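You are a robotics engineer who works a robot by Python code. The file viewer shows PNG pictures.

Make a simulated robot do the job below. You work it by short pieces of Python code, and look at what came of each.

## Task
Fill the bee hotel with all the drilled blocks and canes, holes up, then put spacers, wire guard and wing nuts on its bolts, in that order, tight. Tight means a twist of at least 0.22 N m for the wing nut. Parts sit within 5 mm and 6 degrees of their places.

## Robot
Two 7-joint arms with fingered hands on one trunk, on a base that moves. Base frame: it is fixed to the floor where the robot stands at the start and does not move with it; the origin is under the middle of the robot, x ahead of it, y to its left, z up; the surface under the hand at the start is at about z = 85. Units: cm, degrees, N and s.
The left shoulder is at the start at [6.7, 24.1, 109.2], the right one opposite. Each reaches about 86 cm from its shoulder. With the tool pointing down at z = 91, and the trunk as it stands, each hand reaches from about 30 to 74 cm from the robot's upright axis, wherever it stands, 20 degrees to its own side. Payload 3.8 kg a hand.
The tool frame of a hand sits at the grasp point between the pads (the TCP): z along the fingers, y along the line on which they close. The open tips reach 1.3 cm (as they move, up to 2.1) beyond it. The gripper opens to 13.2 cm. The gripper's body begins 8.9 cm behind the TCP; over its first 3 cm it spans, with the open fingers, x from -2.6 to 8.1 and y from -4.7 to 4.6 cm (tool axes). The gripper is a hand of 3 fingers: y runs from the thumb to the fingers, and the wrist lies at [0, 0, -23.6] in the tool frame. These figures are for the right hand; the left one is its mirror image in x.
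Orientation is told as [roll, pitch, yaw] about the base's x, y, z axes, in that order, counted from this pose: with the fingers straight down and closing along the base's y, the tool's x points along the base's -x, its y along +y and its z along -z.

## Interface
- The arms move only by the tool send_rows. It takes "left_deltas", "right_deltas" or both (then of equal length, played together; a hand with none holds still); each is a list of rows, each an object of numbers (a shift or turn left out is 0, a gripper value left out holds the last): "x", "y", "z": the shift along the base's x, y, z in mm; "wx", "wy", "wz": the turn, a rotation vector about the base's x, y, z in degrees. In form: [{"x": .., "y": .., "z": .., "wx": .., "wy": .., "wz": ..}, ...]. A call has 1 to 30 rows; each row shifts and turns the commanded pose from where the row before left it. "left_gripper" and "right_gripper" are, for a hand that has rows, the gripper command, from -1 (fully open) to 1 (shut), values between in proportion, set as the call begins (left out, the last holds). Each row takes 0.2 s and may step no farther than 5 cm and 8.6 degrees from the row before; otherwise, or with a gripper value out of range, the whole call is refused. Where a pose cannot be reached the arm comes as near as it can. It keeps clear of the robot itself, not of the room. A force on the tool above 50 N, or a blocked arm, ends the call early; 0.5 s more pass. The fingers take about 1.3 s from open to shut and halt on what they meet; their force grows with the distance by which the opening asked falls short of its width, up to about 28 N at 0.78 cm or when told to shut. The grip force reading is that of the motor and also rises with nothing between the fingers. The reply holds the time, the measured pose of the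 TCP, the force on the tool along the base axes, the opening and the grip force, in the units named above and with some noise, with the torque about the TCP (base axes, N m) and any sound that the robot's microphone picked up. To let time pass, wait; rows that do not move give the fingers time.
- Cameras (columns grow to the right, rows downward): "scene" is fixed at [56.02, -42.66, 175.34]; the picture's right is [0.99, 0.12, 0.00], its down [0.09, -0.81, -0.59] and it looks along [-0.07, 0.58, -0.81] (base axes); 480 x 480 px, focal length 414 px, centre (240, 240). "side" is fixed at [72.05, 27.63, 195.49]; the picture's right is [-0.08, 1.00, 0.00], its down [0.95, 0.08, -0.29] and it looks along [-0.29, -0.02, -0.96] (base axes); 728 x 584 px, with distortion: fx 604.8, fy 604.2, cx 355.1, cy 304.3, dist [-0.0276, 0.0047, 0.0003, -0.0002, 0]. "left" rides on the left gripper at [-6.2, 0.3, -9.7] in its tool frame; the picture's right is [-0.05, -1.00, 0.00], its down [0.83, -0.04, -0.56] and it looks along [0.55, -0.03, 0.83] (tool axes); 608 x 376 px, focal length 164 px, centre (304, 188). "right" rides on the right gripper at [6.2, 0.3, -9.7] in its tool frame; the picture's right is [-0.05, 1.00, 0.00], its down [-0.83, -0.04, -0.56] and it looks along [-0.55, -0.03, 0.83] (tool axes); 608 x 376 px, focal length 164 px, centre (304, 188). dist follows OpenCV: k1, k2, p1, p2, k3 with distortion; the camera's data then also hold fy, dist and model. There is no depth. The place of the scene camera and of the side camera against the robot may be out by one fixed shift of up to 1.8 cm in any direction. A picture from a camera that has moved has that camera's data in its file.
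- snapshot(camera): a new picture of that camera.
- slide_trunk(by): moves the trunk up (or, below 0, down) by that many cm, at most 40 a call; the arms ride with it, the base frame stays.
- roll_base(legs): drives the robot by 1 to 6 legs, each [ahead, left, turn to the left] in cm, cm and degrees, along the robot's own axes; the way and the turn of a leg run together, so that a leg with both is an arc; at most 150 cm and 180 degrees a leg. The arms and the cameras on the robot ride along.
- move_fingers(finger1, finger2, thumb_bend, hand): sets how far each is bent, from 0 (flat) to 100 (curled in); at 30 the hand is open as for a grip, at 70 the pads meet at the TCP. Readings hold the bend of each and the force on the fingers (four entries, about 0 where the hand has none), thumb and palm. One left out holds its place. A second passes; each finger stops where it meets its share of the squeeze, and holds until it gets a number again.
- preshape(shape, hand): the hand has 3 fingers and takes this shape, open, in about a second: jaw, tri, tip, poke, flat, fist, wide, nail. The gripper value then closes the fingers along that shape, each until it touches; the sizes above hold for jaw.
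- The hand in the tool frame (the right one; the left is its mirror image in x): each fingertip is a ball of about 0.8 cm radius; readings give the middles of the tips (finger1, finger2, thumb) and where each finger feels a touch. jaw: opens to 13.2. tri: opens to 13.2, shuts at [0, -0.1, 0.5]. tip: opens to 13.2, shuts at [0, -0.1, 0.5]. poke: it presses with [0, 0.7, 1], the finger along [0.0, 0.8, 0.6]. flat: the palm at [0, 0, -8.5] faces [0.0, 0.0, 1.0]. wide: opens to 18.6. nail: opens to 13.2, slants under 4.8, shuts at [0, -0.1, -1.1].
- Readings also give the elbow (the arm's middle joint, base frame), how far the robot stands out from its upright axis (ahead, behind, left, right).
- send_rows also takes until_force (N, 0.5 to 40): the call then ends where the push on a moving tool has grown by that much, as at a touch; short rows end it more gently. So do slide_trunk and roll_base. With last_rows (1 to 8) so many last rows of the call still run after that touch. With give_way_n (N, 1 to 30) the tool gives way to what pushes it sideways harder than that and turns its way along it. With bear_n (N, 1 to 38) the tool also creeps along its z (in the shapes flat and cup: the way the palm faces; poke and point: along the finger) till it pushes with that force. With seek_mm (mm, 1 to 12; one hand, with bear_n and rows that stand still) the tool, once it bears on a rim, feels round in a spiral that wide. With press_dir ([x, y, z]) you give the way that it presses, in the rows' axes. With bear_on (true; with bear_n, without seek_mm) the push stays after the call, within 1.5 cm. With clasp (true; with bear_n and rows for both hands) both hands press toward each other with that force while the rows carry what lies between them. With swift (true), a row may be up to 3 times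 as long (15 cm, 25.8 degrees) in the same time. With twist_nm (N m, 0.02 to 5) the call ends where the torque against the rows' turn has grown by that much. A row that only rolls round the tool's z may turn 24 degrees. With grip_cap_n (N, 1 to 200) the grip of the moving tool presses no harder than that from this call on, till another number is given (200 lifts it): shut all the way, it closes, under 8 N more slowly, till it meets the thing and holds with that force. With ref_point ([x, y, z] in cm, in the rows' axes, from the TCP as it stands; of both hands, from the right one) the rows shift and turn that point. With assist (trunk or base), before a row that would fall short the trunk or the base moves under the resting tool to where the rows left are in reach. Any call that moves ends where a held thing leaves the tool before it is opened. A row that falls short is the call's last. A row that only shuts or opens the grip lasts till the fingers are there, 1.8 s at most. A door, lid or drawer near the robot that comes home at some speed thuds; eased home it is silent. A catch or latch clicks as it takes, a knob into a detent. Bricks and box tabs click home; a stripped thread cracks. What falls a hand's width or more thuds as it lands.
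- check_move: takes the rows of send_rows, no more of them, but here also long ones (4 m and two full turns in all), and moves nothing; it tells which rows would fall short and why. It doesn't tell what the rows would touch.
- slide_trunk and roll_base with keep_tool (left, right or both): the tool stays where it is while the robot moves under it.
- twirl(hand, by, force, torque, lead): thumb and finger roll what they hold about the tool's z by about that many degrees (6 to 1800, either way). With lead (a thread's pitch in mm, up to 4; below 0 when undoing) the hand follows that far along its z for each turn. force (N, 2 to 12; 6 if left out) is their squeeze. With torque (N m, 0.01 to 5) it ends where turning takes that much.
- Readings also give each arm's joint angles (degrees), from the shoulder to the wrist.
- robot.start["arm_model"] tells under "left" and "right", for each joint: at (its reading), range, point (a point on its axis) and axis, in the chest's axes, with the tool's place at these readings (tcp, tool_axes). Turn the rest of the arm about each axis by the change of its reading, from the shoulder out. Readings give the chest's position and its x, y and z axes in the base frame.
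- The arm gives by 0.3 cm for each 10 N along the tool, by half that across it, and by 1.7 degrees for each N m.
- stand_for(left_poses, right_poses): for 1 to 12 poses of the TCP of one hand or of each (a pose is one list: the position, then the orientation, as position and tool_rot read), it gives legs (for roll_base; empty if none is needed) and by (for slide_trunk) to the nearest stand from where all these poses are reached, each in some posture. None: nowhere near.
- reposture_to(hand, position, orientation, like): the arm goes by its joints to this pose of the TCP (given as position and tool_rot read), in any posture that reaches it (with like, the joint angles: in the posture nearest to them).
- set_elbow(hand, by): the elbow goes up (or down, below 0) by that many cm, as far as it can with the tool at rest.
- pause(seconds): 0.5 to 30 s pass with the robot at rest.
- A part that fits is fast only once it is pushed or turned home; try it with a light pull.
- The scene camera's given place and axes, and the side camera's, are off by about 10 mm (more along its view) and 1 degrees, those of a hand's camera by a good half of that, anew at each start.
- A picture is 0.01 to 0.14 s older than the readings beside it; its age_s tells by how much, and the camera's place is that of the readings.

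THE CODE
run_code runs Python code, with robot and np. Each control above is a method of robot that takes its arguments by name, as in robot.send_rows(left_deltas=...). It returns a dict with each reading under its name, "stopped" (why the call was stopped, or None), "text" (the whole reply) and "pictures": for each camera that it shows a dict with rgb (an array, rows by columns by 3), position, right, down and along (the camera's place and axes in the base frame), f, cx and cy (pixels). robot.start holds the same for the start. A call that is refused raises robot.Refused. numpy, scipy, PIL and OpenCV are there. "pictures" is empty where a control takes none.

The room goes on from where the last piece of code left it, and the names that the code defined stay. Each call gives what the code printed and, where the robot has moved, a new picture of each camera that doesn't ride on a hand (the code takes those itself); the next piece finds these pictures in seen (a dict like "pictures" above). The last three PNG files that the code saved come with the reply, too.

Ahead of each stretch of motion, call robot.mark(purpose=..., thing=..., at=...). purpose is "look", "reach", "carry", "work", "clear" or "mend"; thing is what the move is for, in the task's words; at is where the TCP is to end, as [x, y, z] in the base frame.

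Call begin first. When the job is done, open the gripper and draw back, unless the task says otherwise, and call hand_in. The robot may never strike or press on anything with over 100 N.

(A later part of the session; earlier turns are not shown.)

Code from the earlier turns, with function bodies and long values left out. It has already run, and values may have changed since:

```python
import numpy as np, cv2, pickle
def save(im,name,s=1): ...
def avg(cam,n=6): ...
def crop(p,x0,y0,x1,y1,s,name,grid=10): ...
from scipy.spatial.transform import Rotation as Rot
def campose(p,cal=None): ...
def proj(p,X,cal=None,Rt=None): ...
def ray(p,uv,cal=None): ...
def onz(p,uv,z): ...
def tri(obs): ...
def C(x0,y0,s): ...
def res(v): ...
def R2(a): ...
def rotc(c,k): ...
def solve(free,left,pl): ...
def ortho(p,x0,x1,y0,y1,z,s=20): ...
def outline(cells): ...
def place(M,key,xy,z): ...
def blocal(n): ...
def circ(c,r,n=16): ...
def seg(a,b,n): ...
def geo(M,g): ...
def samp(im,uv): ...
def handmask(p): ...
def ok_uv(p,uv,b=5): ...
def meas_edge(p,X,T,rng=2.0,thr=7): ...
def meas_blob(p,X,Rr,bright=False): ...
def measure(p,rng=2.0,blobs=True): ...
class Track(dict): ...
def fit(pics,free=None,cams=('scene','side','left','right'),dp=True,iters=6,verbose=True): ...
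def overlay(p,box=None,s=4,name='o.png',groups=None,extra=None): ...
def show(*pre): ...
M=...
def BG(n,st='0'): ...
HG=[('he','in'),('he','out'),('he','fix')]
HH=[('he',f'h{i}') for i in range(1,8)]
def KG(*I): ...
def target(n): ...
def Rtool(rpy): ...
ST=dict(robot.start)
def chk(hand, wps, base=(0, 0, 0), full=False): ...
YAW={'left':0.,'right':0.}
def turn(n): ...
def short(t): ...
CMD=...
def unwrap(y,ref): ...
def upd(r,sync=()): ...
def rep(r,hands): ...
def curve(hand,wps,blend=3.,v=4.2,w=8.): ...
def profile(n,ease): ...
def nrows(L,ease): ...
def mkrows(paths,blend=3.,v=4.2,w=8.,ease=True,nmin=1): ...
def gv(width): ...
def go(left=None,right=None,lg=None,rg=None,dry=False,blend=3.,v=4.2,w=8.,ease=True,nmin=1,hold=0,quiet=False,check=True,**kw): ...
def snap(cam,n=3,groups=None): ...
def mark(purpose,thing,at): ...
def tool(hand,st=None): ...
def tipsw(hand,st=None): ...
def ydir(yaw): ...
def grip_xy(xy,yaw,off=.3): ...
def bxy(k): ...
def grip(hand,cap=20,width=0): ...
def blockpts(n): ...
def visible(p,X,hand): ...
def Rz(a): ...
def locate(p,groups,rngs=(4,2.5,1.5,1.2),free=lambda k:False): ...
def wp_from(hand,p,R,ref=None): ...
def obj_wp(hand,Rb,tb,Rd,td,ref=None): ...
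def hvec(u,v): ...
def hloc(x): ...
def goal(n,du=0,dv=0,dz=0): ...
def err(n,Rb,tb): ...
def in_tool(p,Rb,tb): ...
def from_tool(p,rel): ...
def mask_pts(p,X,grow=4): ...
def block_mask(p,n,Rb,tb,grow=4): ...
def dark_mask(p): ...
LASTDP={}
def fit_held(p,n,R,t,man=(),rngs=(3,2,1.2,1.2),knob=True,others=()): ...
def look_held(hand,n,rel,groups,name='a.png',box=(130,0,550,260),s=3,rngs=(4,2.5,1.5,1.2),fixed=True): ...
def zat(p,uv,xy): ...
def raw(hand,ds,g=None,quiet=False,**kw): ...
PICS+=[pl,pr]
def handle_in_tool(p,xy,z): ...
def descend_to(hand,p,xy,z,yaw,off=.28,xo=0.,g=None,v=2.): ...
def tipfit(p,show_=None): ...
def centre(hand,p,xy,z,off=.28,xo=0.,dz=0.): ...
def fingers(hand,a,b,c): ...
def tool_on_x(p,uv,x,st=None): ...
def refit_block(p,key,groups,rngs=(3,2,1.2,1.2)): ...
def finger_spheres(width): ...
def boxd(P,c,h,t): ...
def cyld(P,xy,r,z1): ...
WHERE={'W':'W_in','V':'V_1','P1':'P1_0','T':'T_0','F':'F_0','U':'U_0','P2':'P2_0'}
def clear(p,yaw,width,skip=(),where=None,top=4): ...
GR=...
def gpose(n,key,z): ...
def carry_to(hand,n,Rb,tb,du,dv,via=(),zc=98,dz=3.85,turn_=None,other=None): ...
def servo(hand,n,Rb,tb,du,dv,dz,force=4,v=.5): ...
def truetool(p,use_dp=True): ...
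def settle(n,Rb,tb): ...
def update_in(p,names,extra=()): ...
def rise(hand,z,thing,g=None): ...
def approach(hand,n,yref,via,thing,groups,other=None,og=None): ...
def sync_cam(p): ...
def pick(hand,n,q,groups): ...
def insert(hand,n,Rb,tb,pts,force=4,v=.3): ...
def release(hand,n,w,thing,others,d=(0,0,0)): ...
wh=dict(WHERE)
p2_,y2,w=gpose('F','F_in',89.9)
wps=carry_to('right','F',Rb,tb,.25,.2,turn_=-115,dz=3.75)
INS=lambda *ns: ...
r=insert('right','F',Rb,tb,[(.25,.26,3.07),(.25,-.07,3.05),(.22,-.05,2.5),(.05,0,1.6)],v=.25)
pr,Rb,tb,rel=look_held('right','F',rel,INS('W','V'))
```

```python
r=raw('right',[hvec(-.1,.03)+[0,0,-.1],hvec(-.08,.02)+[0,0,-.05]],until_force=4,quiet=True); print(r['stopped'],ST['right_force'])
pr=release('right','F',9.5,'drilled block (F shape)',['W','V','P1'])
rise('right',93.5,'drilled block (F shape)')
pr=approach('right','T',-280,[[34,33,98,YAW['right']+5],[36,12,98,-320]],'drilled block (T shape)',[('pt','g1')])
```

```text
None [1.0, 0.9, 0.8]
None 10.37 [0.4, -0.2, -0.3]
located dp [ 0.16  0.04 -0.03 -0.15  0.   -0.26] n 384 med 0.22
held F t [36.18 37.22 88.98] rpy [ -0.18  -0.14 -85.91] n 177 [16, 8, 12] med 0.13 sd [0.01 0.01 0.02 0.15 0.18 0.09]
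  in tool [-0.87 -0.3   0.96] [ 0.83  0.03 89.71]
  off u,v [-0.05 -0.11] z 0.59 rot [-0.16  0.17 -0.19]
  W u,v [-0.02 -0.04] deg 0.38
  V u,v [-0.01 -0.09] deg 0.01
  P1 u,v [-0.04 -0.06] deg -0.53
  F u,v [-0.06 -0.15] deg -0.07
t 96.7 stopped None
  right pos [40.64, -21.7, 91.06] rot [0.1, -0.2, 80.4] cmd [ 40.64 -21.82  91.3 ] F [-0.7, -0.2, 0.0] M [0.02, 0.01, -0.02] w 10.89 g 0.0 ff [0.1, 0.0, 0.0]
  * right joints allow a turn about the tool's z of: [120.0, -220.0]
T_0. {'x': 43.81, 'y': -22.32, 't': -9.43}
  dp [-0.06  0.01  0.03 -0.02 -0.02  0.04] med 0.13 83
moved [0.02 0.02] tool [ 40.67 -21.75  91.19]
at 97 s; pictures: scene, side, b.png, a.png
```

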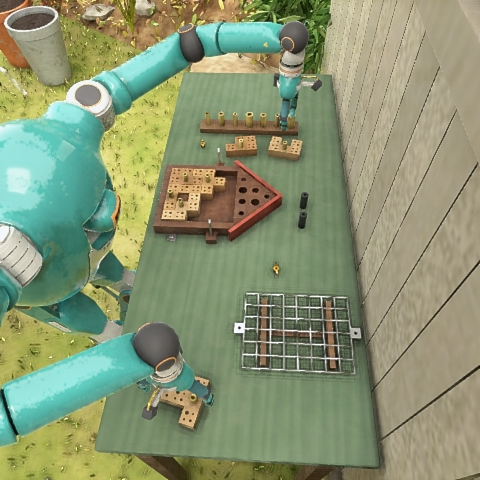

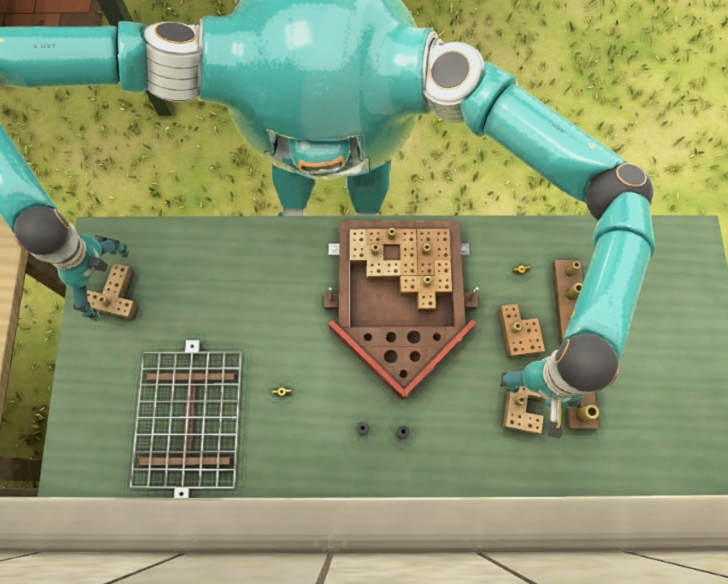

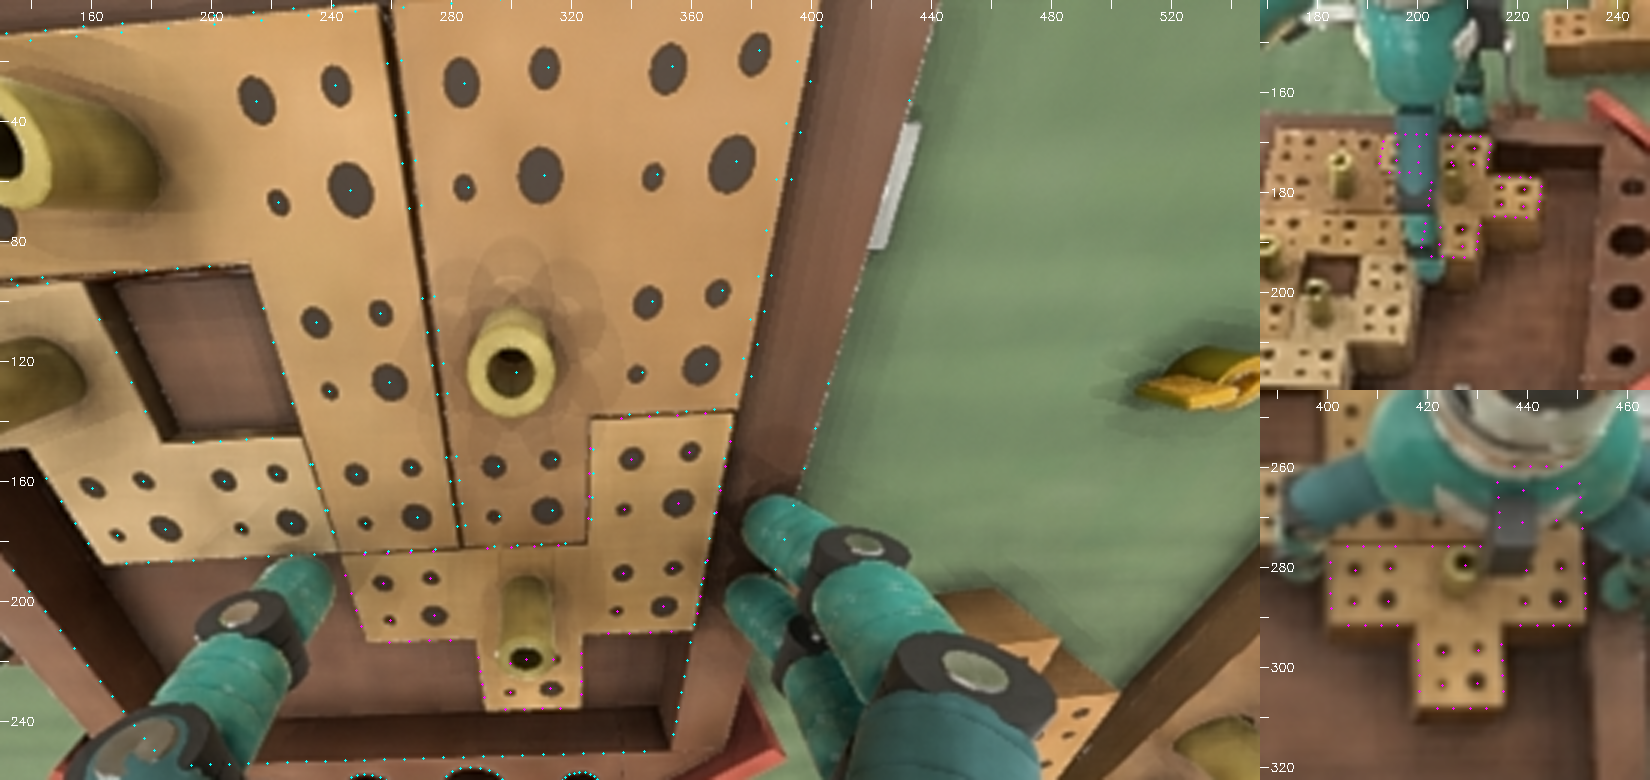

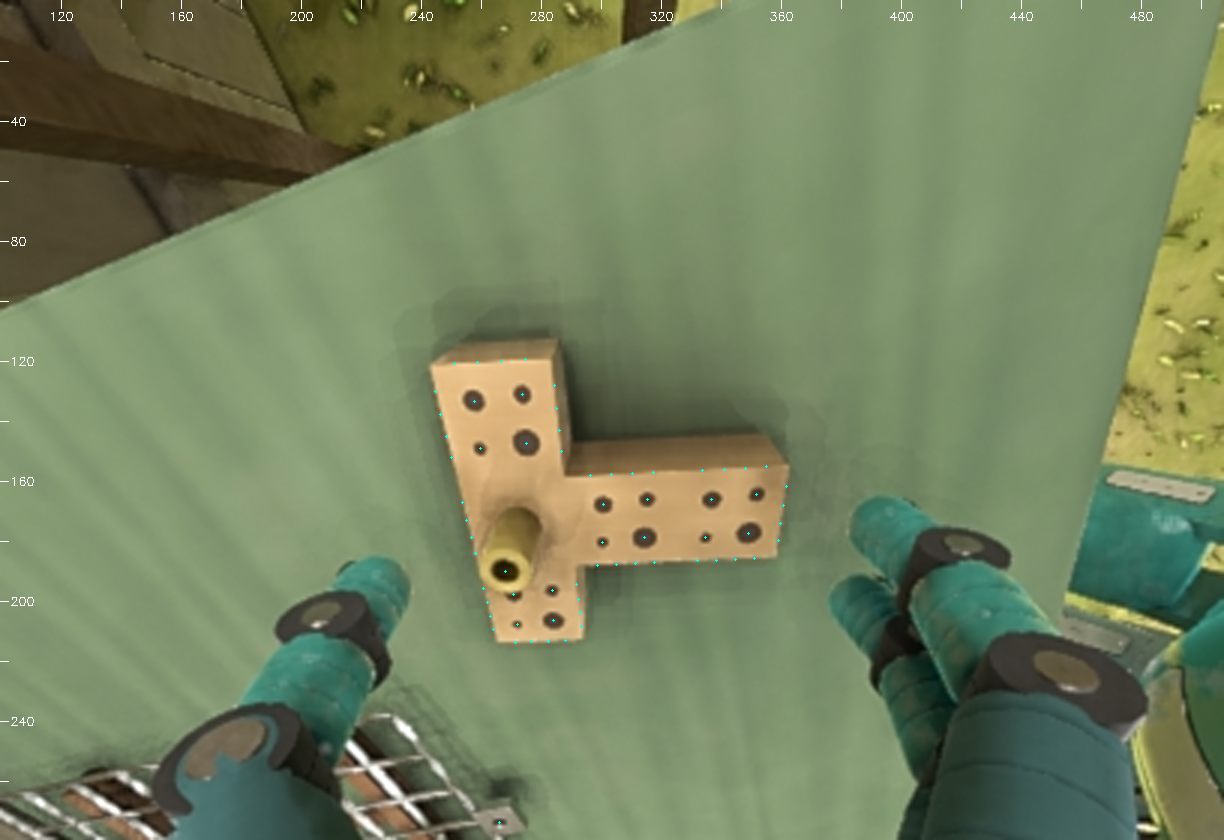

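```python
def survey(names,name=None):
    ps=snap('side',4); pn=snap('scene',4)
    for q in(ps,pn): q['mask']=dark_mask(q); q['groups']=sum([BG(n,'in')[1:] for n in names],[])
    for rng in(1.5,1.2):
        for q in(ps,pn): measure(q,rng)
        fit([ps,pn],free=lambda k:any(k.startswith(n+'_in.') for n in names),cams=(),verbose=False,iters=4)
    for n in names:
        q,t=target(n); print(' ',n,'u,v',R2(-M['H.t'])@(bxy(n+'_in')-q),'deg',round((M[n+'_in.t']-t+180)%360-180,2))
    if name: overlay(ps,(320,210,490,400),6,name)
    return ps,pn
survey(['W','V','P1','F'])
INS=lambda *ns: [('he','out')]+HH+sum([BG(k,'in')[1:] for k in ns],[])
Rb,tb,rel=pick('right','T',pr,[])
wps=carry_to('right','T',Rb,tb,.25,-.22,turn_=-76,dz=3.85); print(np.round(wps[-1],2))
mark('carry','drilled block (T shape)',wps[-1])
r=go(right=wps,blend=3); assert not r['stopped']; print(ST['right_finger forces'])
pr,Rb,tb,rel=look_held('right','T',rel,INS('W','V','P1','F')); err('T',Rb,tb)
```

```text
W u,v [-0.08 -0.03] deg 0.37
  V u,v [-0.07 -0.08] deg 0.06
  P1 u,v [-0.08 -0.04] deg -0.47
  F u,v [-0.12 -0.14] deg -0.1
t 98.6 stopped None
  right pos [40.58, -21.74, 87.66] rot [0.0, 0.4, 80.9] cmd [ 40.65 -21.79  87.75] F [0.2, -0.5, 1.1] M [0.0, 0.01, -0.01] w 10.89 g 0.1 ff [0.0, 0.0, 0.0]
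  * right joints allow a turn about the tool's z of: [120.0, -220.0]
t 100.1 stopped None
  right pos [40.59, -21.74, 87.69] rot [-0.1, 0.4, 80.9] cmd [ 40.65 -21.79  87.75] F [-0.3, -0.1, 1.4] M [-0.02, -0.03, -0.04] w 9.07 g 28.0 ff [9.9, 9.9, 0.1]
  * left_mean force: [-0.02, 0.13, -0.2]
  * right_mean force: [0.16, -0.25, 0.15]
  * right_touch: [[1.23, 4.68, 0.58], [-1.07, 4.64, 0.57], [-0.03, -4.75, 0.54]]
  * right joints allow a turn about the tool's z of: [120.0, -220.0]
  tips [[1.21, 5.24, 0.59], [-1.23, 5.16, 0.57], [0.06, -5.42, 0.48]]
[9.9, 9.9, 0.1, 0.0, 20.1, 0.0]
held T t [ 43.85 -22.16  87.84] rpy [ 0.06  0.28 -9.3 ] n 73 [16] med 0.13 sd [0.   0.01 0.01 0.17 0.16 0.09]
in tool [-0.03 -3.33  0.08]
[  37.15   27.7    92.3  -355.46   -0.26    0.35]
t 104.0 stopped None
  right pos [36.97, 27.45, 92.2] rot [-0.4, 0.3, 4.1] cmd [37.15 27.7  92.3 ] F [0.3, 0.0, -0.5] M [-0.02, -0.03, 0.02] w 8.64 g 27.3 ff [12.7, 12.8, 0.0]
  * right_touch: [[1.18, 4.66, 0.59], [-1.08, 4.68, 0.57], [-0.05, -4.72, 0.4]]
  * right joints allow a turn about the tool's z of: [20.0, -350.0]
[12.7, 12.8, 0.0, 0.0, 25.6, 0.0]
located dp [-0.07 -0.14  0.05 -0.11  0.01 -0.13] n 228 med 0.11
held T t [37.3  23.99 92.13] rpy [ -0.09  -0.32 -86.27] n 158 [16, 8, 9] med 0.09 sd [0.01 0.   0.01 0.14 0.13 0.07]
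  in tool [-0.06 -3.36  0.05] [-0.16  0.12 90.33]
  off u,v [ 0.08 -0.6 ] z 3.74 rot [-0.33  0.07 -0.55]
at 104 s; pictures: scene, side, b.png, a.png
```

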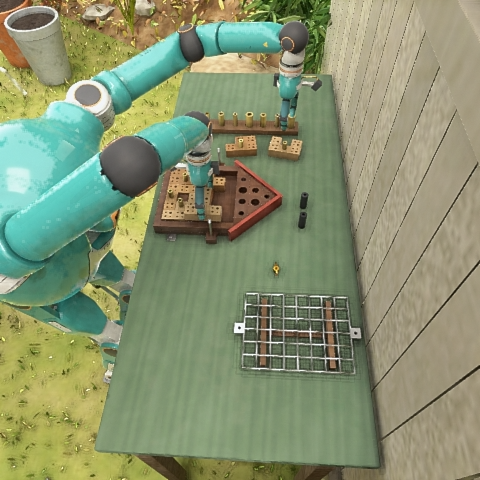

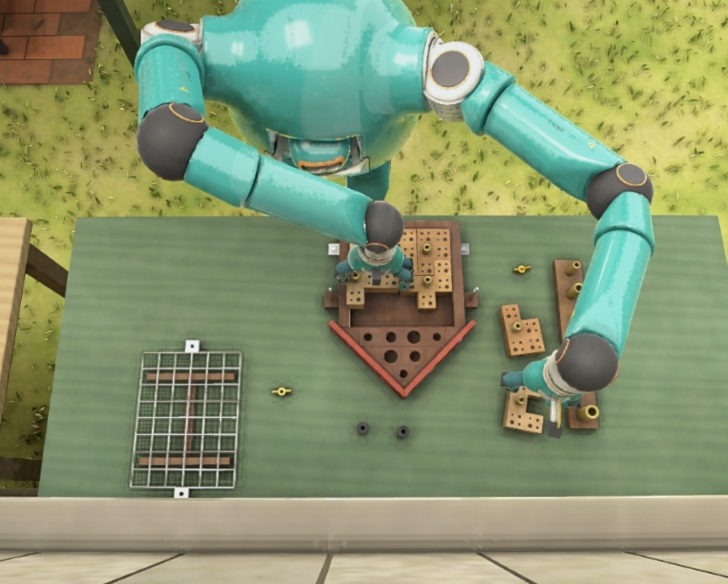

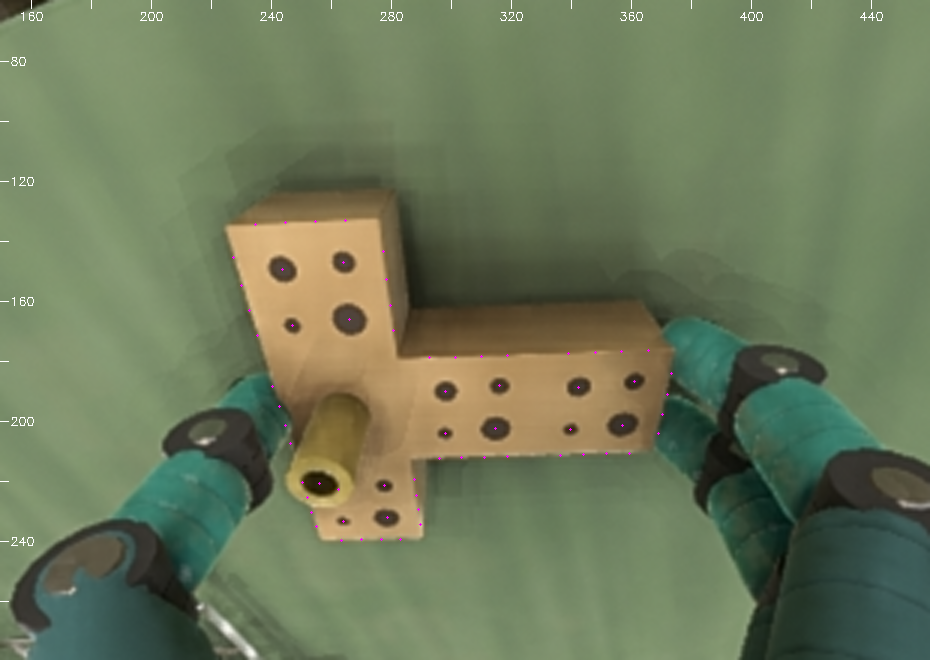

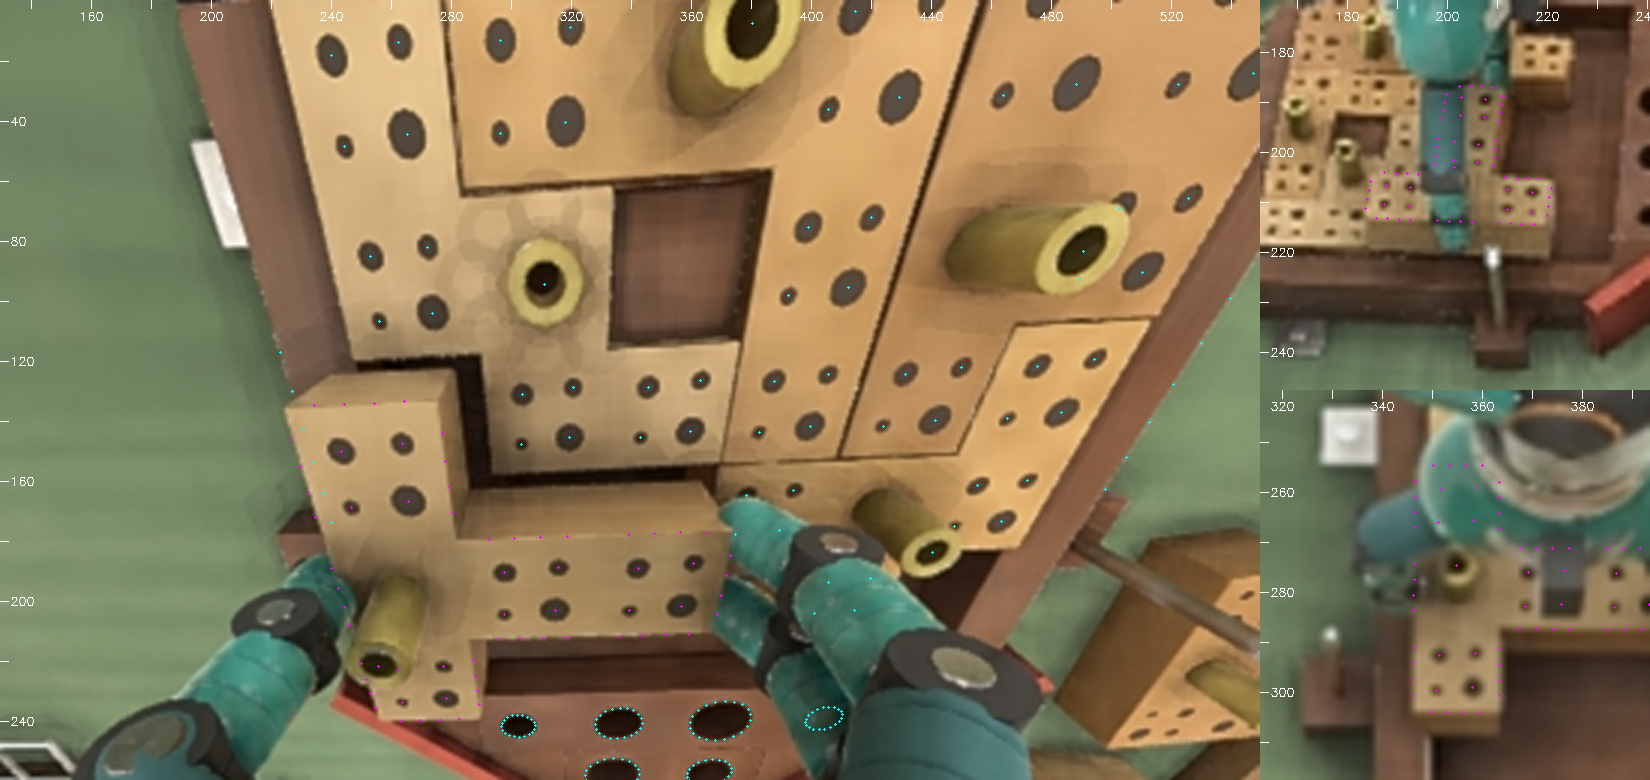

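```python
sync_cam(pr)
r=insert('right','T',Rb,tb,[(.2,-.35,3.45),(.2,-.28,3.08),(.2,.04,3.05),(.15,.01,2.6),(.02,0,2.1)],v=.25)
pr,Rb,tb,rel=look_held('right','T',rel,INS('W','V','P1')); err('T',Rb,tb)
```

```text
t 105.9 stopped None
  right pos [37.09, 28.16, 90.6] rot [-0.4, 0.3, 4.6] cmd [36.87 27.92 90.53] F [0.0, -1.0, -0.4] M [0.01, -0.05, 0.01] w 8.63 g 27.6 ff [12.8, 12.7, 0.0]
  * right_touch: [[1.2, 4.69, 0.55], [-1.18, 4.6, 0.6], [0.0, -4.93, 0.36]]
  * right joints allow a turn about the tool's z of: [30.0, -350.0]
located dp [-0.06 -0.05  0.11  0.18  0.03 -0.04] n 206 med 0.18
held T t [37.39 24.71 90.66] rpy [ -0.2   -0.11 -85.71] n 156 [16, 8, 10] med 0.11 sd [0.01 0.   0.01 0.14 0.13 0.07]
  in tool [-0.05 -3.36  0.04] [-0.05  0.06 90.34]
  off u,v [0.23 0.11] z 2.27 rot [-0.12  0.19  0.01]
at 106 s; pictures: scene, side, a.png
```

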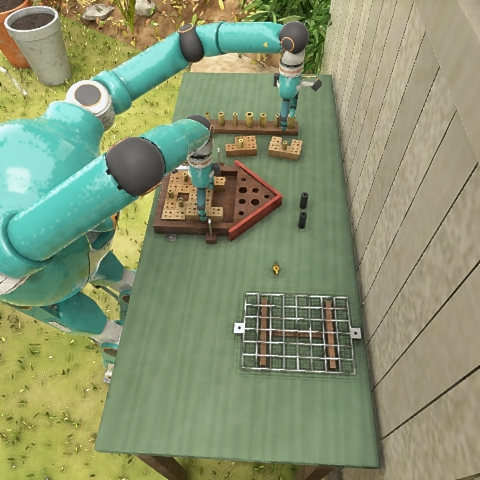

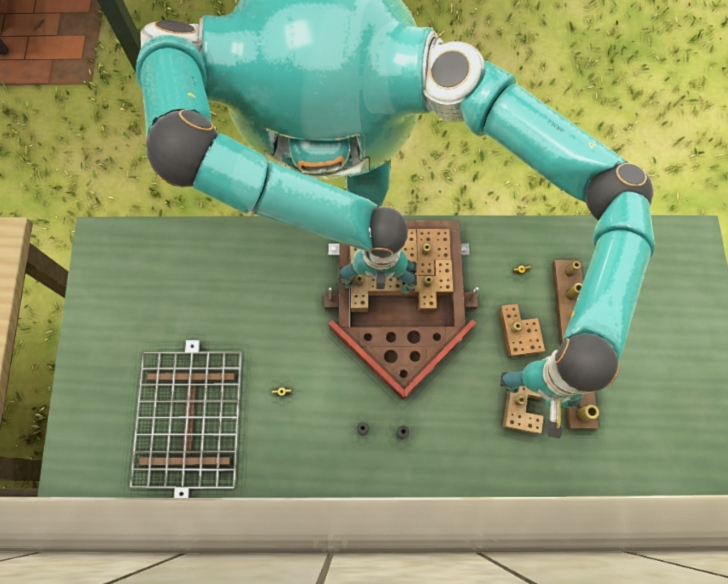

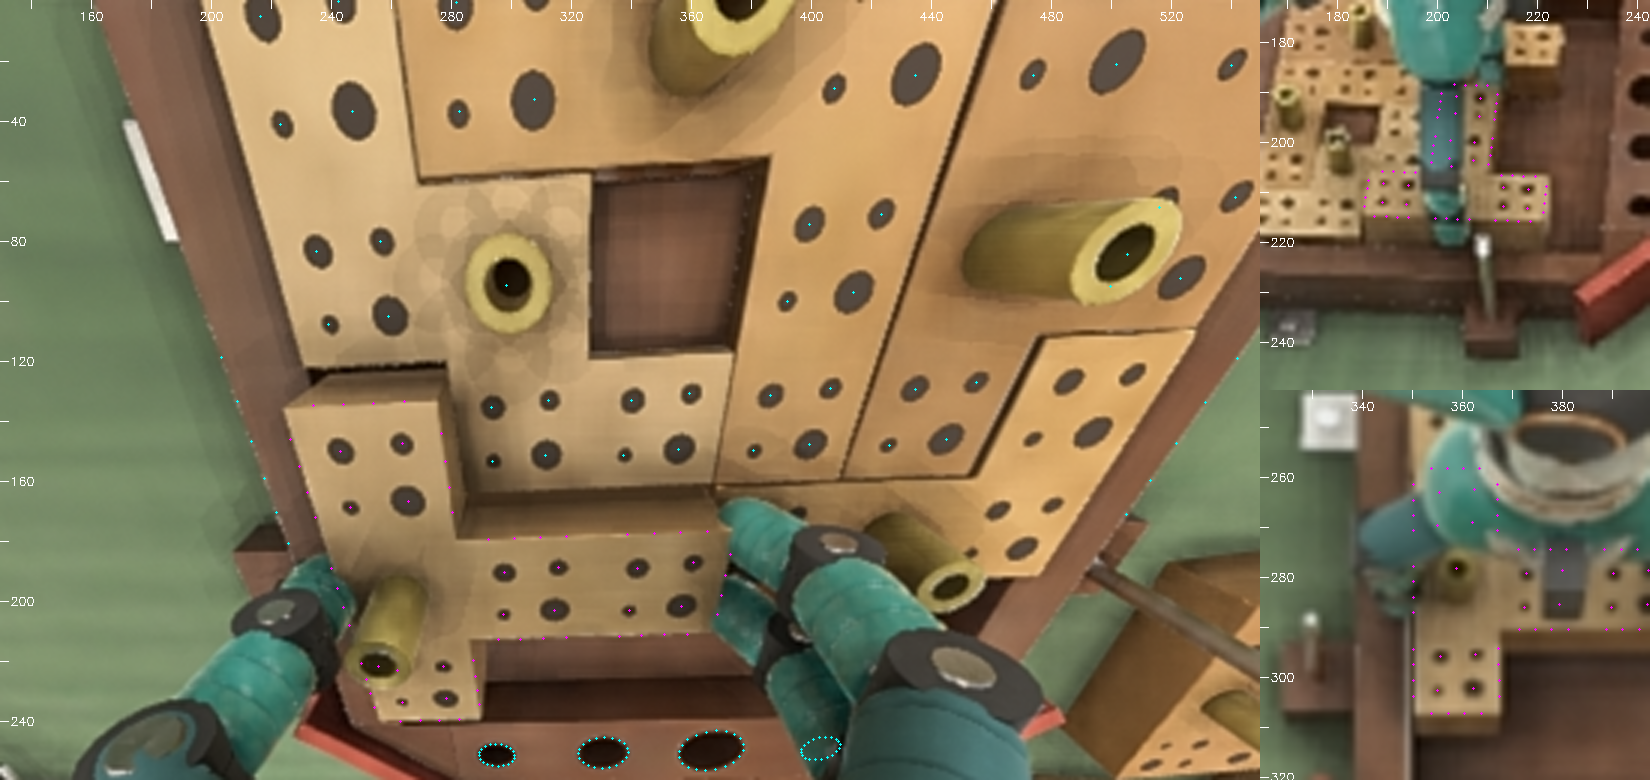

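```python
r=raw('right',[hvec(-.18,-.08)+[0,0,-.1],hvec(-.15,-.06)+[0,0,-.08]],until_force=4,quiet=True); print(r['stopped'],ST['right_force'])
def release(hand,n,w,thing,others,d=(0,0,0)):
    mark('clear',thing,CMD[hand]['p']+[0,0,.3])
    r=raw(hand,[np.array(d)+[0,0,.0],[0,0,.15]],g=gv(w+.7),quiet=True); print(r['stopped'],ST[hand+'_width'],ST[hand+'_force'])
    p,Rb,tb,rel=look_held(hand,n,in_tool(snap(hand,1),*goal(n,0,0,.6)),INS(*others),name='b.png'); err(n,Rb,tb)
    assert abs(tb[2]-89)<.15 and np.abs(Rot.from_matrix(Rb).as_euler('xyz',degrees=True)[:2]).max()<1.5
    settle(n,Rb,tb); sync_cam(p); return p
pr=release('right','T',9.5,'drilled block (T shape)',['W','V','P1'])
GR['P2']=((0,.8),-90,9.5)
for gu in[(-3.2,1.6),(3.2,1.6)]:
  GR['U']=(gu,0,6.3); wh=dict(WHERE)
  for n in['P2','U']:
    p,y,w=gpose(n,wh[n],M['zb']-.05); print(n,'pick',p,round(y),clear(p,y,w+1.4,[n],wh)); wh[n]=n+'_in'
    p2_,y2,w=gpose(n,wh[n],89.9 if n=='P2' else 90.5); print('    place',p2_,round(y2),clear(p2_,y2,w+.7,[n],wh))
print(short(chk('left',[[43.2,54.7,95,-79],[43.2,54.7,87.7,-79],[43.2,54.7,98,-79],[42.5,28.2,98,4],[42.5,28.2,89.9,4],[42.5,28.2,98,4],[54,56,95,-7],[54,56,87.7,-7],[54,56,98,-7],[41,34.5,98,94],[41,34.5,90.5,94]],full=True)))
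```

```text
None [1.0, -0.9, 1.6]
None 10.3 [0.4, 0.5, -0.1]
located dp [-0.07 -0.01 -0.03  0.11  0.02  0.  ] n 207 med 0.18
held T t [37.11 24.64 88.96] rpy [ -0.06   0.16 -85.89] n 178 [16, 10, 10] med 0.12 sd [0.01 0.   0.02 0.16 0.16 0.07]
  in tool [-0.11 -3.29  1.63] [-0.18  0.19 90.55]
  off u,v [-0.06  0.07] z 0.57 rot [ 0.16  0.07 -0.18]
P2 pick [43.23 54.68 87.75] -79 [('U', 1.36), ('P2h', 4.18), ('Uh', 5.39), ('bL', 6.29)]
    place [42.51 28.17 89.9 ] 4 [('wr', 0.18), ('T', 0.7), ('wf', 0.75), ('F', 1.15)]
U pick [53.75 56.51 87.75] -7 [('k6', 2.39), ('Uh', 2.97), ('k7', 3.02), ('k5', 3.66)]
    place [41.24 34.49 90.5 ] 94 [('F', 0.18), ('T', 0.23), ('Fh', 0.32), ('P2', 0.74)]
P2 pick [43.23 54.68 87.75] -79 [('U', 1.36), ('P2h', 4.18), ('Uh', 5.39), ('bL', 6.29)]
    place [42.51 28.17 89.9 ] 4 [('wr', 0.18), ('T', 0.7), ('wf', 0.75), ('F', 1.15)]
U pick [60.1  55.69 87.75] -7 [('Uh', 2.97), ('k7', 3.17), ('k6', 6.06), ('k5', 9.48)]
    place [40.77 40.87 90.5 ] 94 [('F', 0.18), ('Fh', 0.59), ('wf', 0.78), ('wl', 0.83)]
left : row 4, 5, 6, 11 (row 4: the arm would meet the other arm; short by 4.9 cm and 15.0 degrees;  reaches the last pose; with assist the robot looks for a place from wh
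at 108 s; pictures: scene, side, b.png
```

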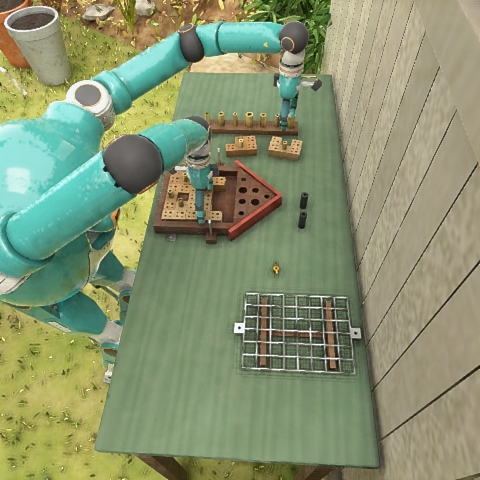

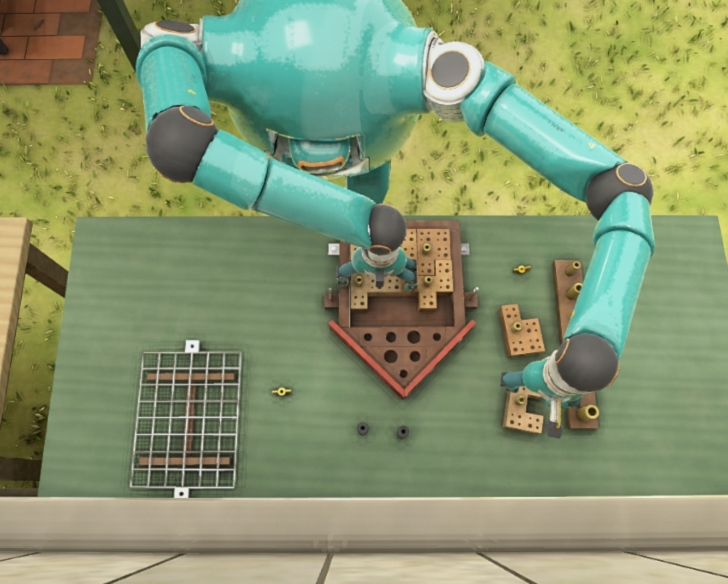

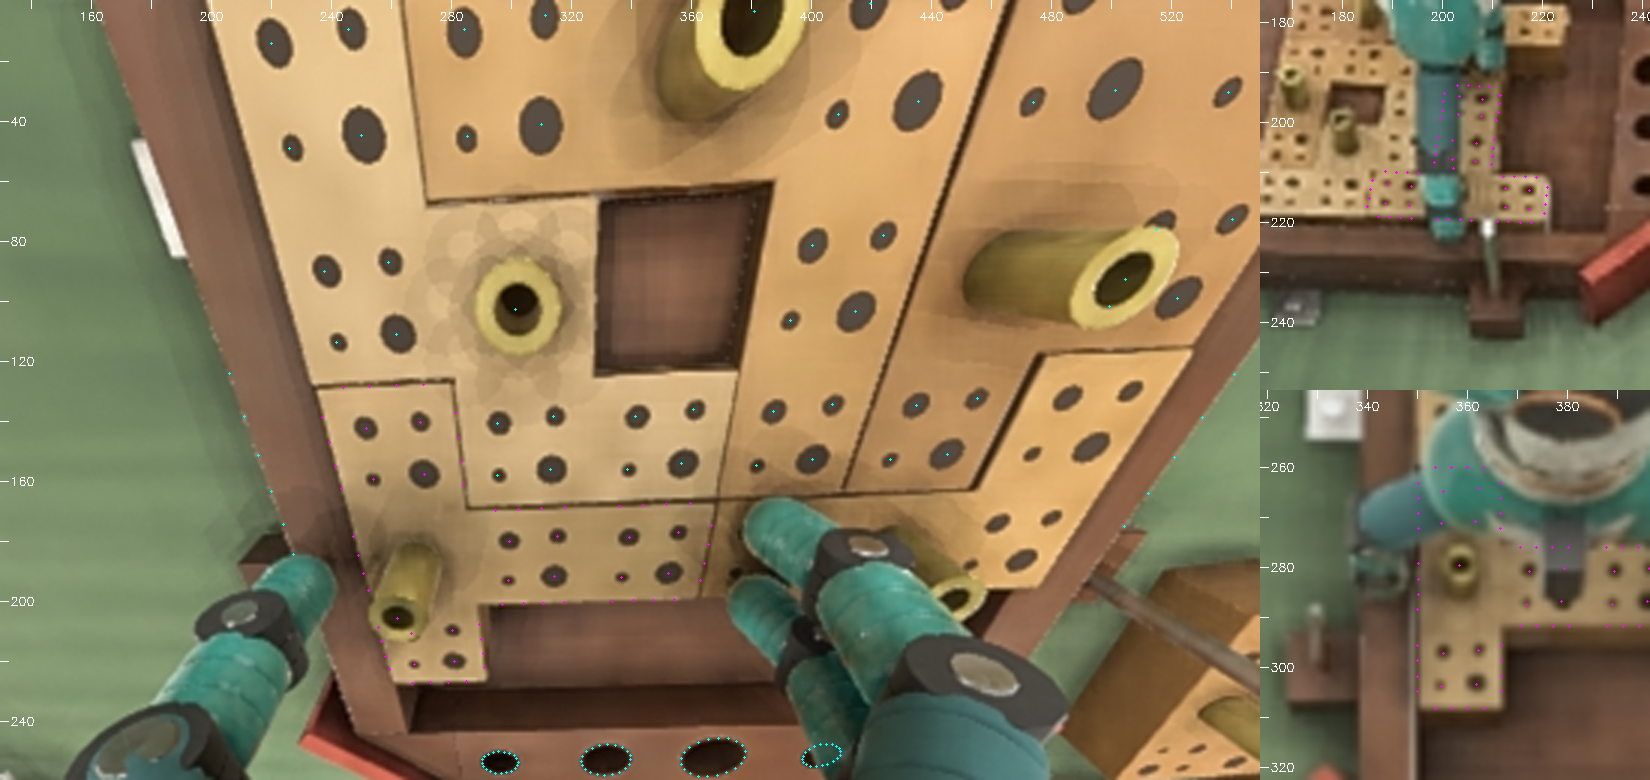

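```python
p0=CMD['right']['p']; yr=YAW['right']
pl=approach('left','P2',-79,[[50,54.5,98,-45]],'drilled block (second P shape)',BG('U')+HH+KG(1,2,3,4,5,6,7),other=[[p0[0],p0[1],99,yr],[47,12,102,yr],[60,-4,102,-356]])
survey(['W','V','P1','F','T'],'b.png');
```

```text
t 111.6 stopped None
  left pos [43.08, 54.63, 91.36] rot [0.2, 0.3, -79.3] cmd [43.23 54.68 91.3 ] F [0.7, -0.1, -0.5] M [-0.01, 0.01, -0.01] w 10.95 g 0.0 ff [0.0, 0.0, 0.0]
  right pos [60.01, -3.94, 101.95] rot [-0.1, 0.1, 4.1] cmd [ 60.  -4. 102.] F [-0.5, -0.2, 0.7] M [0.01, -0.02, 0.0] w 10.3 g 0.0 ff [0.1, 0.0, 0.1]
  * left joints allow a turn about the tool's z of: [30.0, -300.0]
  * right joints allow a turn about the tool's z of: [60.0, -300.0]
P2_0. {'x': 43.38, 'y': 53.9, 't': 11.19}
  dp [-0.07  0.07  0.05  0.04 -0.01 -0.05] med 0.09 254
moved [-0.01  0.  ] tool [43.06 54.46 91.38]
  W u,v [-0.09  0.04] deg 0.18
  V u,v [-0.07 -0.07] deg 0.31
  P1 u,v [-0.09 -0.04] deg -0.45
  F u,v [-0.11  0.05] deg 0.05
  T u,v [-0.1   0.08] deg -0.36
at 112 s; pictures: scene, side, a.png, b.png
```

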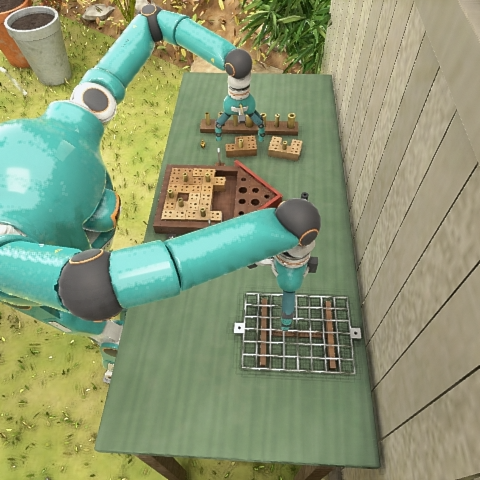

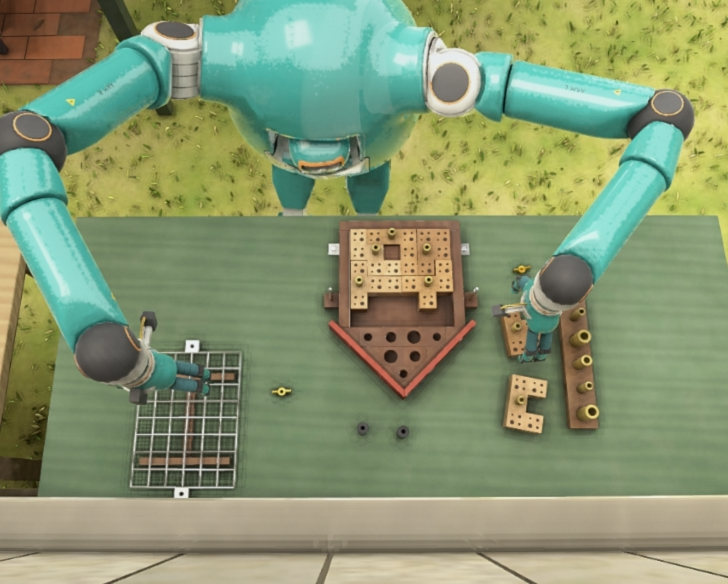

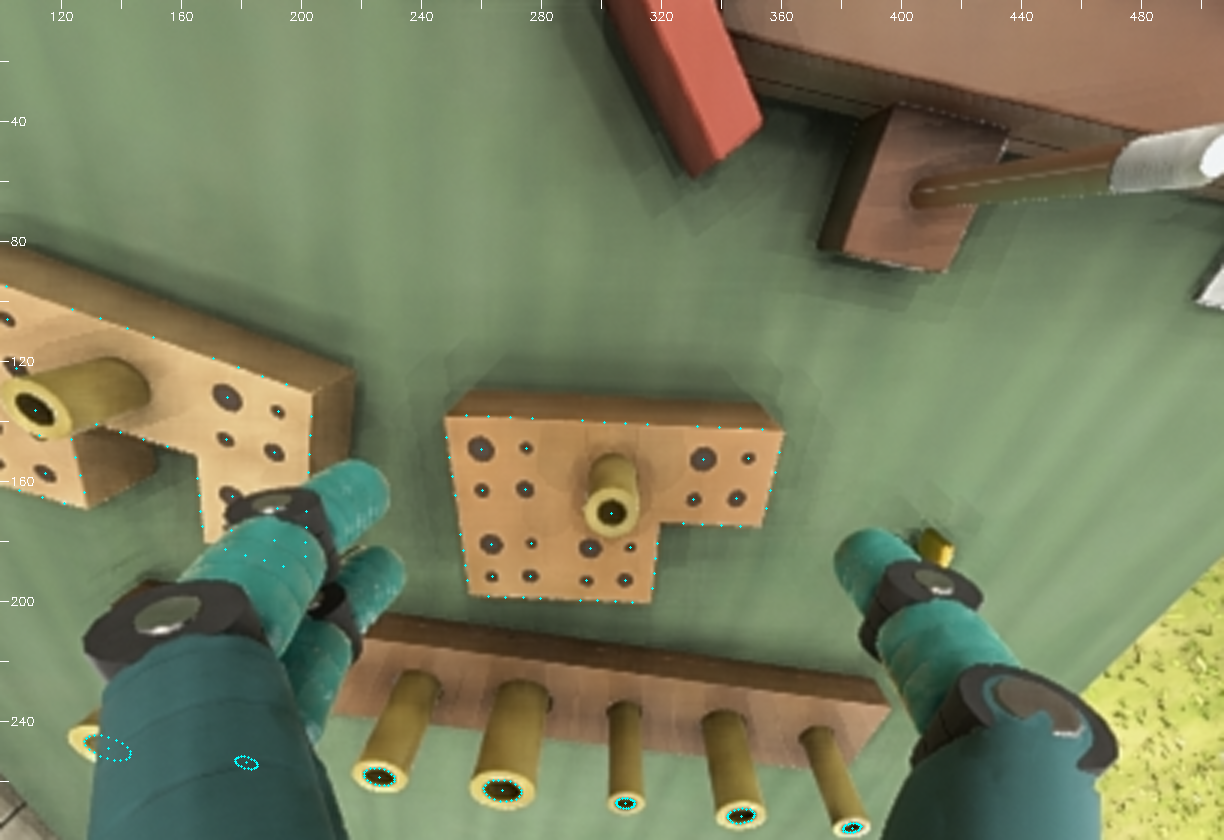

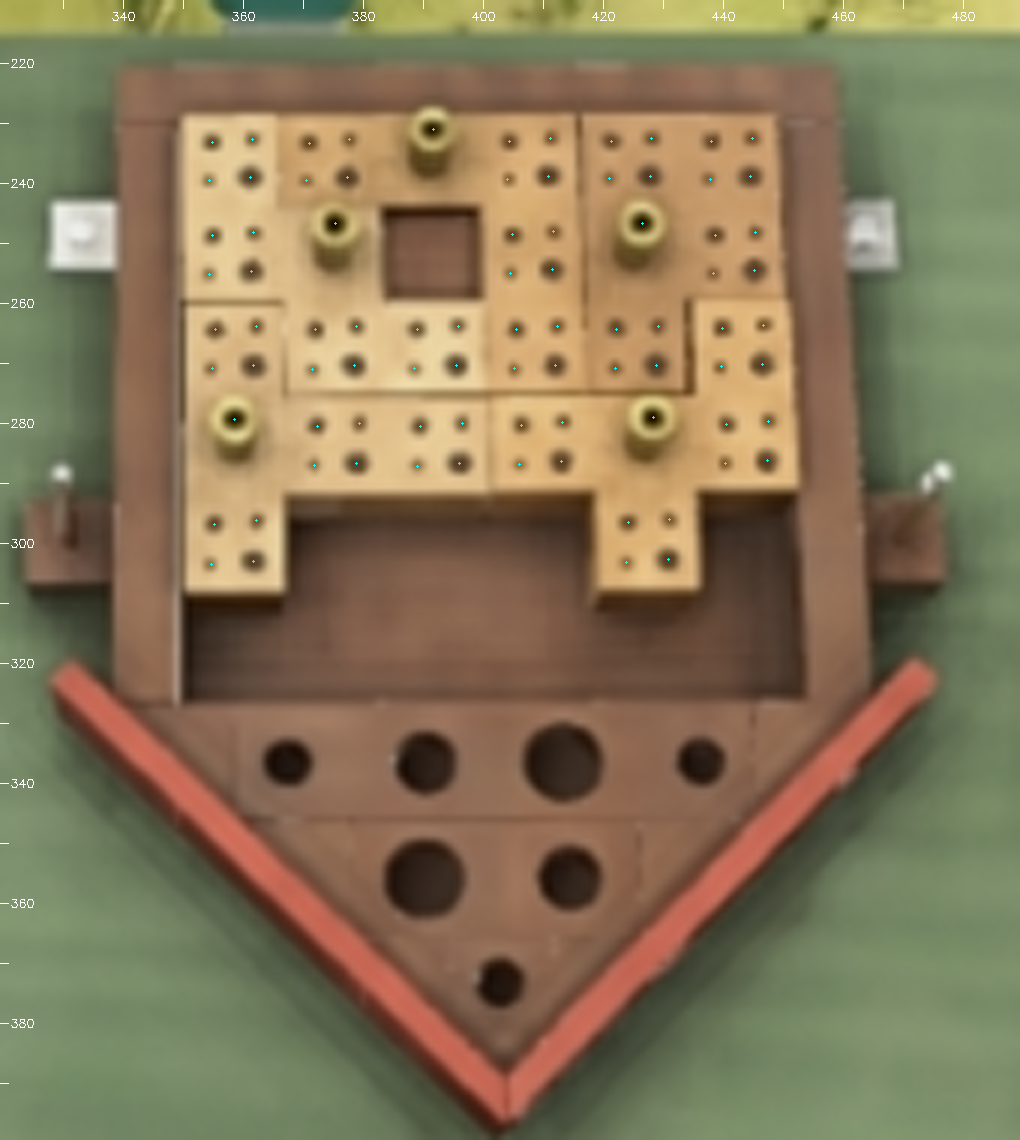

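```python
PICS.append(pl); pBL=pl
Rb,tb,rel=pick('left','P2',pl,BG('U'))
wps=carry_to('left','P2',Rb,tb,.22,.4,turn_=83,dz=3.9); print(np.round(wps[-1],2))
mark('carry','drilled block (second P shape)',wps[-1])
r=go(left=wps,blend=3); assert not r['stopped']; print(ST['left_finger forces'])
pl,Rb,tb,rel=look_held('left','P2',rel,INS('W','V','P1','F','T')); err('P2',Rb,tb)
```

```text
t 113.7 stopped None
  left pos [43.32, 55.07, 87.74] rot [0.1, 0.0, -78.7] cmd [43.22 54.69 87.75] F [0.1, 0.2, 0.1] M [-0.01, 0.01, -0.02] w 10.95 g 0.0 ff [0.0, 0.1, 0.0]
  * left joints allow a turn about the tool's z of: [30.0, -300.0]
t 115.0 stopped None
  left pos [43.3, 55.05, 87.75] rot [0.0, 0.1, -78.7] cmd [43.22 54.69 87.75] F [-0.5, 0.7, 0.8] M [0.02, 0.03, -0.02] w 8.9 g 27.7 ff [6.6, 6.9, 0.0]
  * left_mean force: [-0.21, -0.08, 0.11]
  * left_touch: [[-1.19, 4.48, 0.5], [1.23, 4.55, 0.51], [0.06, -5.01, 0.26]]
  * right_mean force: [-0.01, -0.13, -0.06]
  * left joints allow a turn about the tool's z of: [30.0, -300.0]
  tips [[-1.19, 5.04, 0.46], [1.19, 5.1, 0.42], [0.04, -5.58, 0.47]]
[6.6, 6.9, 0.0, 0.0, 13.9, 0.1]
located dp [-0.09  0.02  0.11  0.08 -0.09  0.02] n 61 med 0.12
held P2 t [43.17 53.85 87.8 ] rpy [-0.02 -0.08 11.35] n 65 [16] med 0.11 sd [0.01 0.01 0.01 0.16 0.24 0.12]
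in tool [-0.88 -0.23  0.04]
Traceback (most recent call last):
  File "code57", line 3, in <module>
    Rb,tb,rel=pick('left','P2',pl,BG('U'))
              ~~~~^^^^^^^^^^^^^^^^^^^^^^^^
  File "code47", line 12, in pick
    overlay(p2,(150,60,460,280),3,'b.png',extra=pts); ff=ST[hand+'_finger forces']; assert min(ff[0],ff[1])>6 and ff[4]>15
                                                                                           ^^^^^^^^^^^^^^^^^^^^^^^^^^^^^^^
AssertionError
at 115 s; pictures: scene, side, b.png
```

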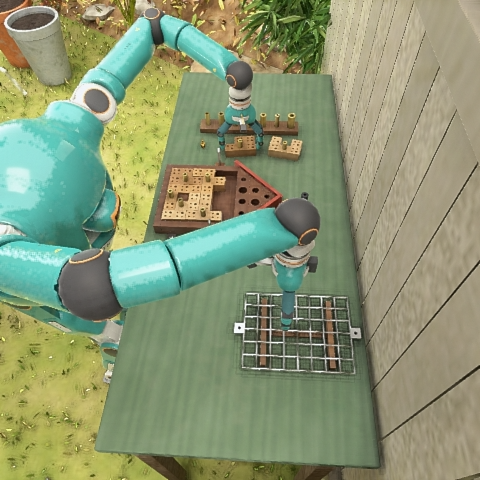

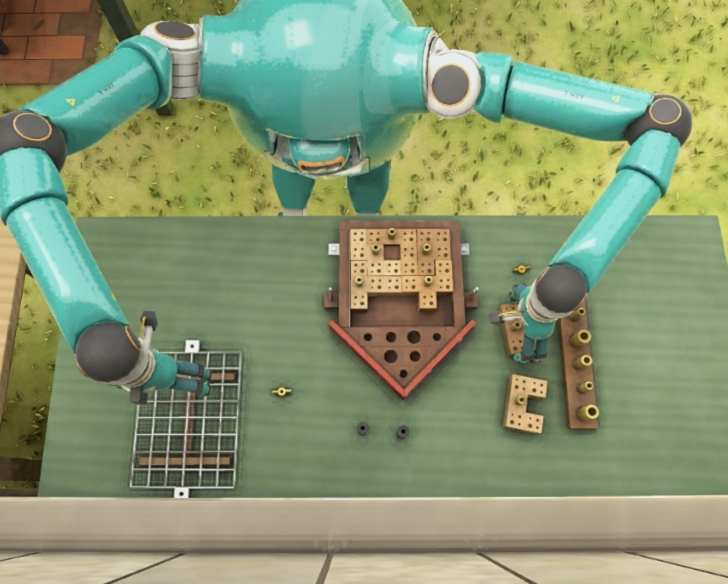

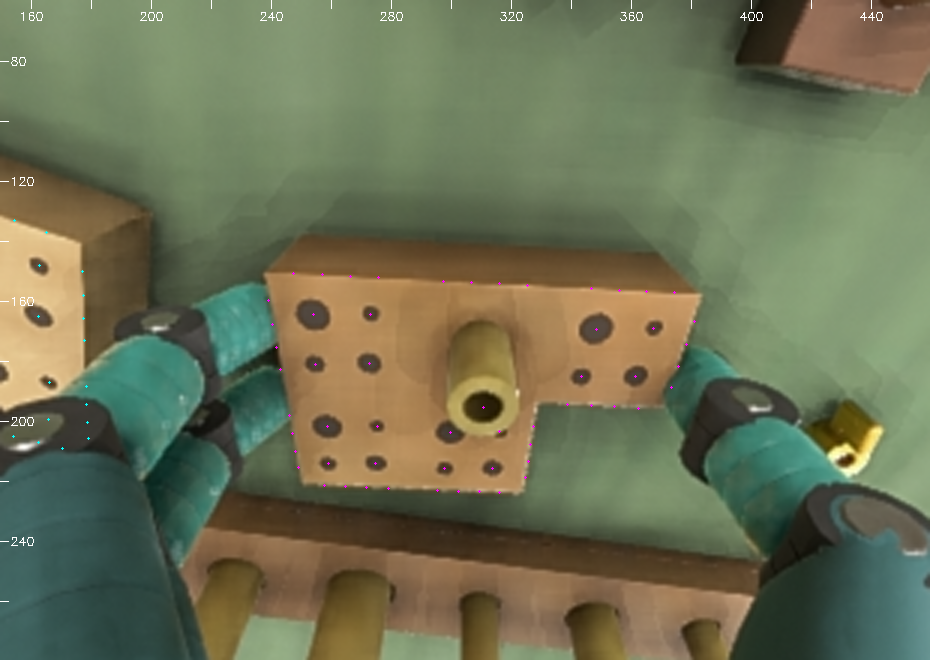

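```python
p2=snap('left',3); p2['dp']=LASTDP['left'].copy(); p2['mask']=dark_mask(p2)
Rb,tb,pts=fit_held(p2,'P2',Rz(11.35),[43.17,53.85,87.8]); rel=in_tool(p2,Rb,tb); sync_cam(p2)
wps=carry_to('left','P2',Rb,tb,.22,.4,turn_=83,dz=3.9); print(np.round(wps[-1],2))
mark('carry','drilled block (second P shape)',wps[-1])
r=go(left=wps,blend=3); assert not r['stopped']; print(ST['left_finger forces'])
pl,Rb,tb,rel=look_held('left','P2',rel,INS('W','V','P1','F','T')); err('P2',Rb,tb)
```

```text
held P2 t [43.17 53.85 87.8 ] rpy [-0.02 -0.09 11.34] n 65 [16] med 0.11 sd [0.01 0.01 0.01 0.16 0.24 0.12]
[42.61 28.82 92.33  4.26  0.03  0.08]
t 118.5 stopped None
  left pos [42.72, 28.85, 92.26] rot [-0.3, -0.4, 3.9] cmd [42.61 28.82 92.33] F [0.4, 0.0, -0.3] M [-0.03, 0.01, 0.02] w 8.5 g 27.9 ff [13.0, 14.4, 0.1]
  * left_touch: [[-1.23, 4.61, 0.51], [1.19, 4.56, 0.48], [-0.05, -4.87, 0.25]]
  * left joints allow a turn about the tool's z of: [160.0, -180.0]
[13.0, 14.4, 0.1, 0.1, 27.4, 0.0]
located dp [ 0.03  0.01  0.02 -0.03  0.19  0.1 ] n 227 med 0.21
held P2 t [43.68 28.72 92.19] rpy [-0.51  0.44 94.09] n 132 [16, 4, 9] med 0.18 sd [0.01 0.01 0.01 0.25 0.18 0.12]
  in tool [-0.89 -0.12  0.05] [  0.31   0.09 -90.04]
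  off u,v [0.4  0.44] z 3.8 rot [-0.4  -0.54 -0.2 ]
at 118 s; pictures: scene, side, a.png
```

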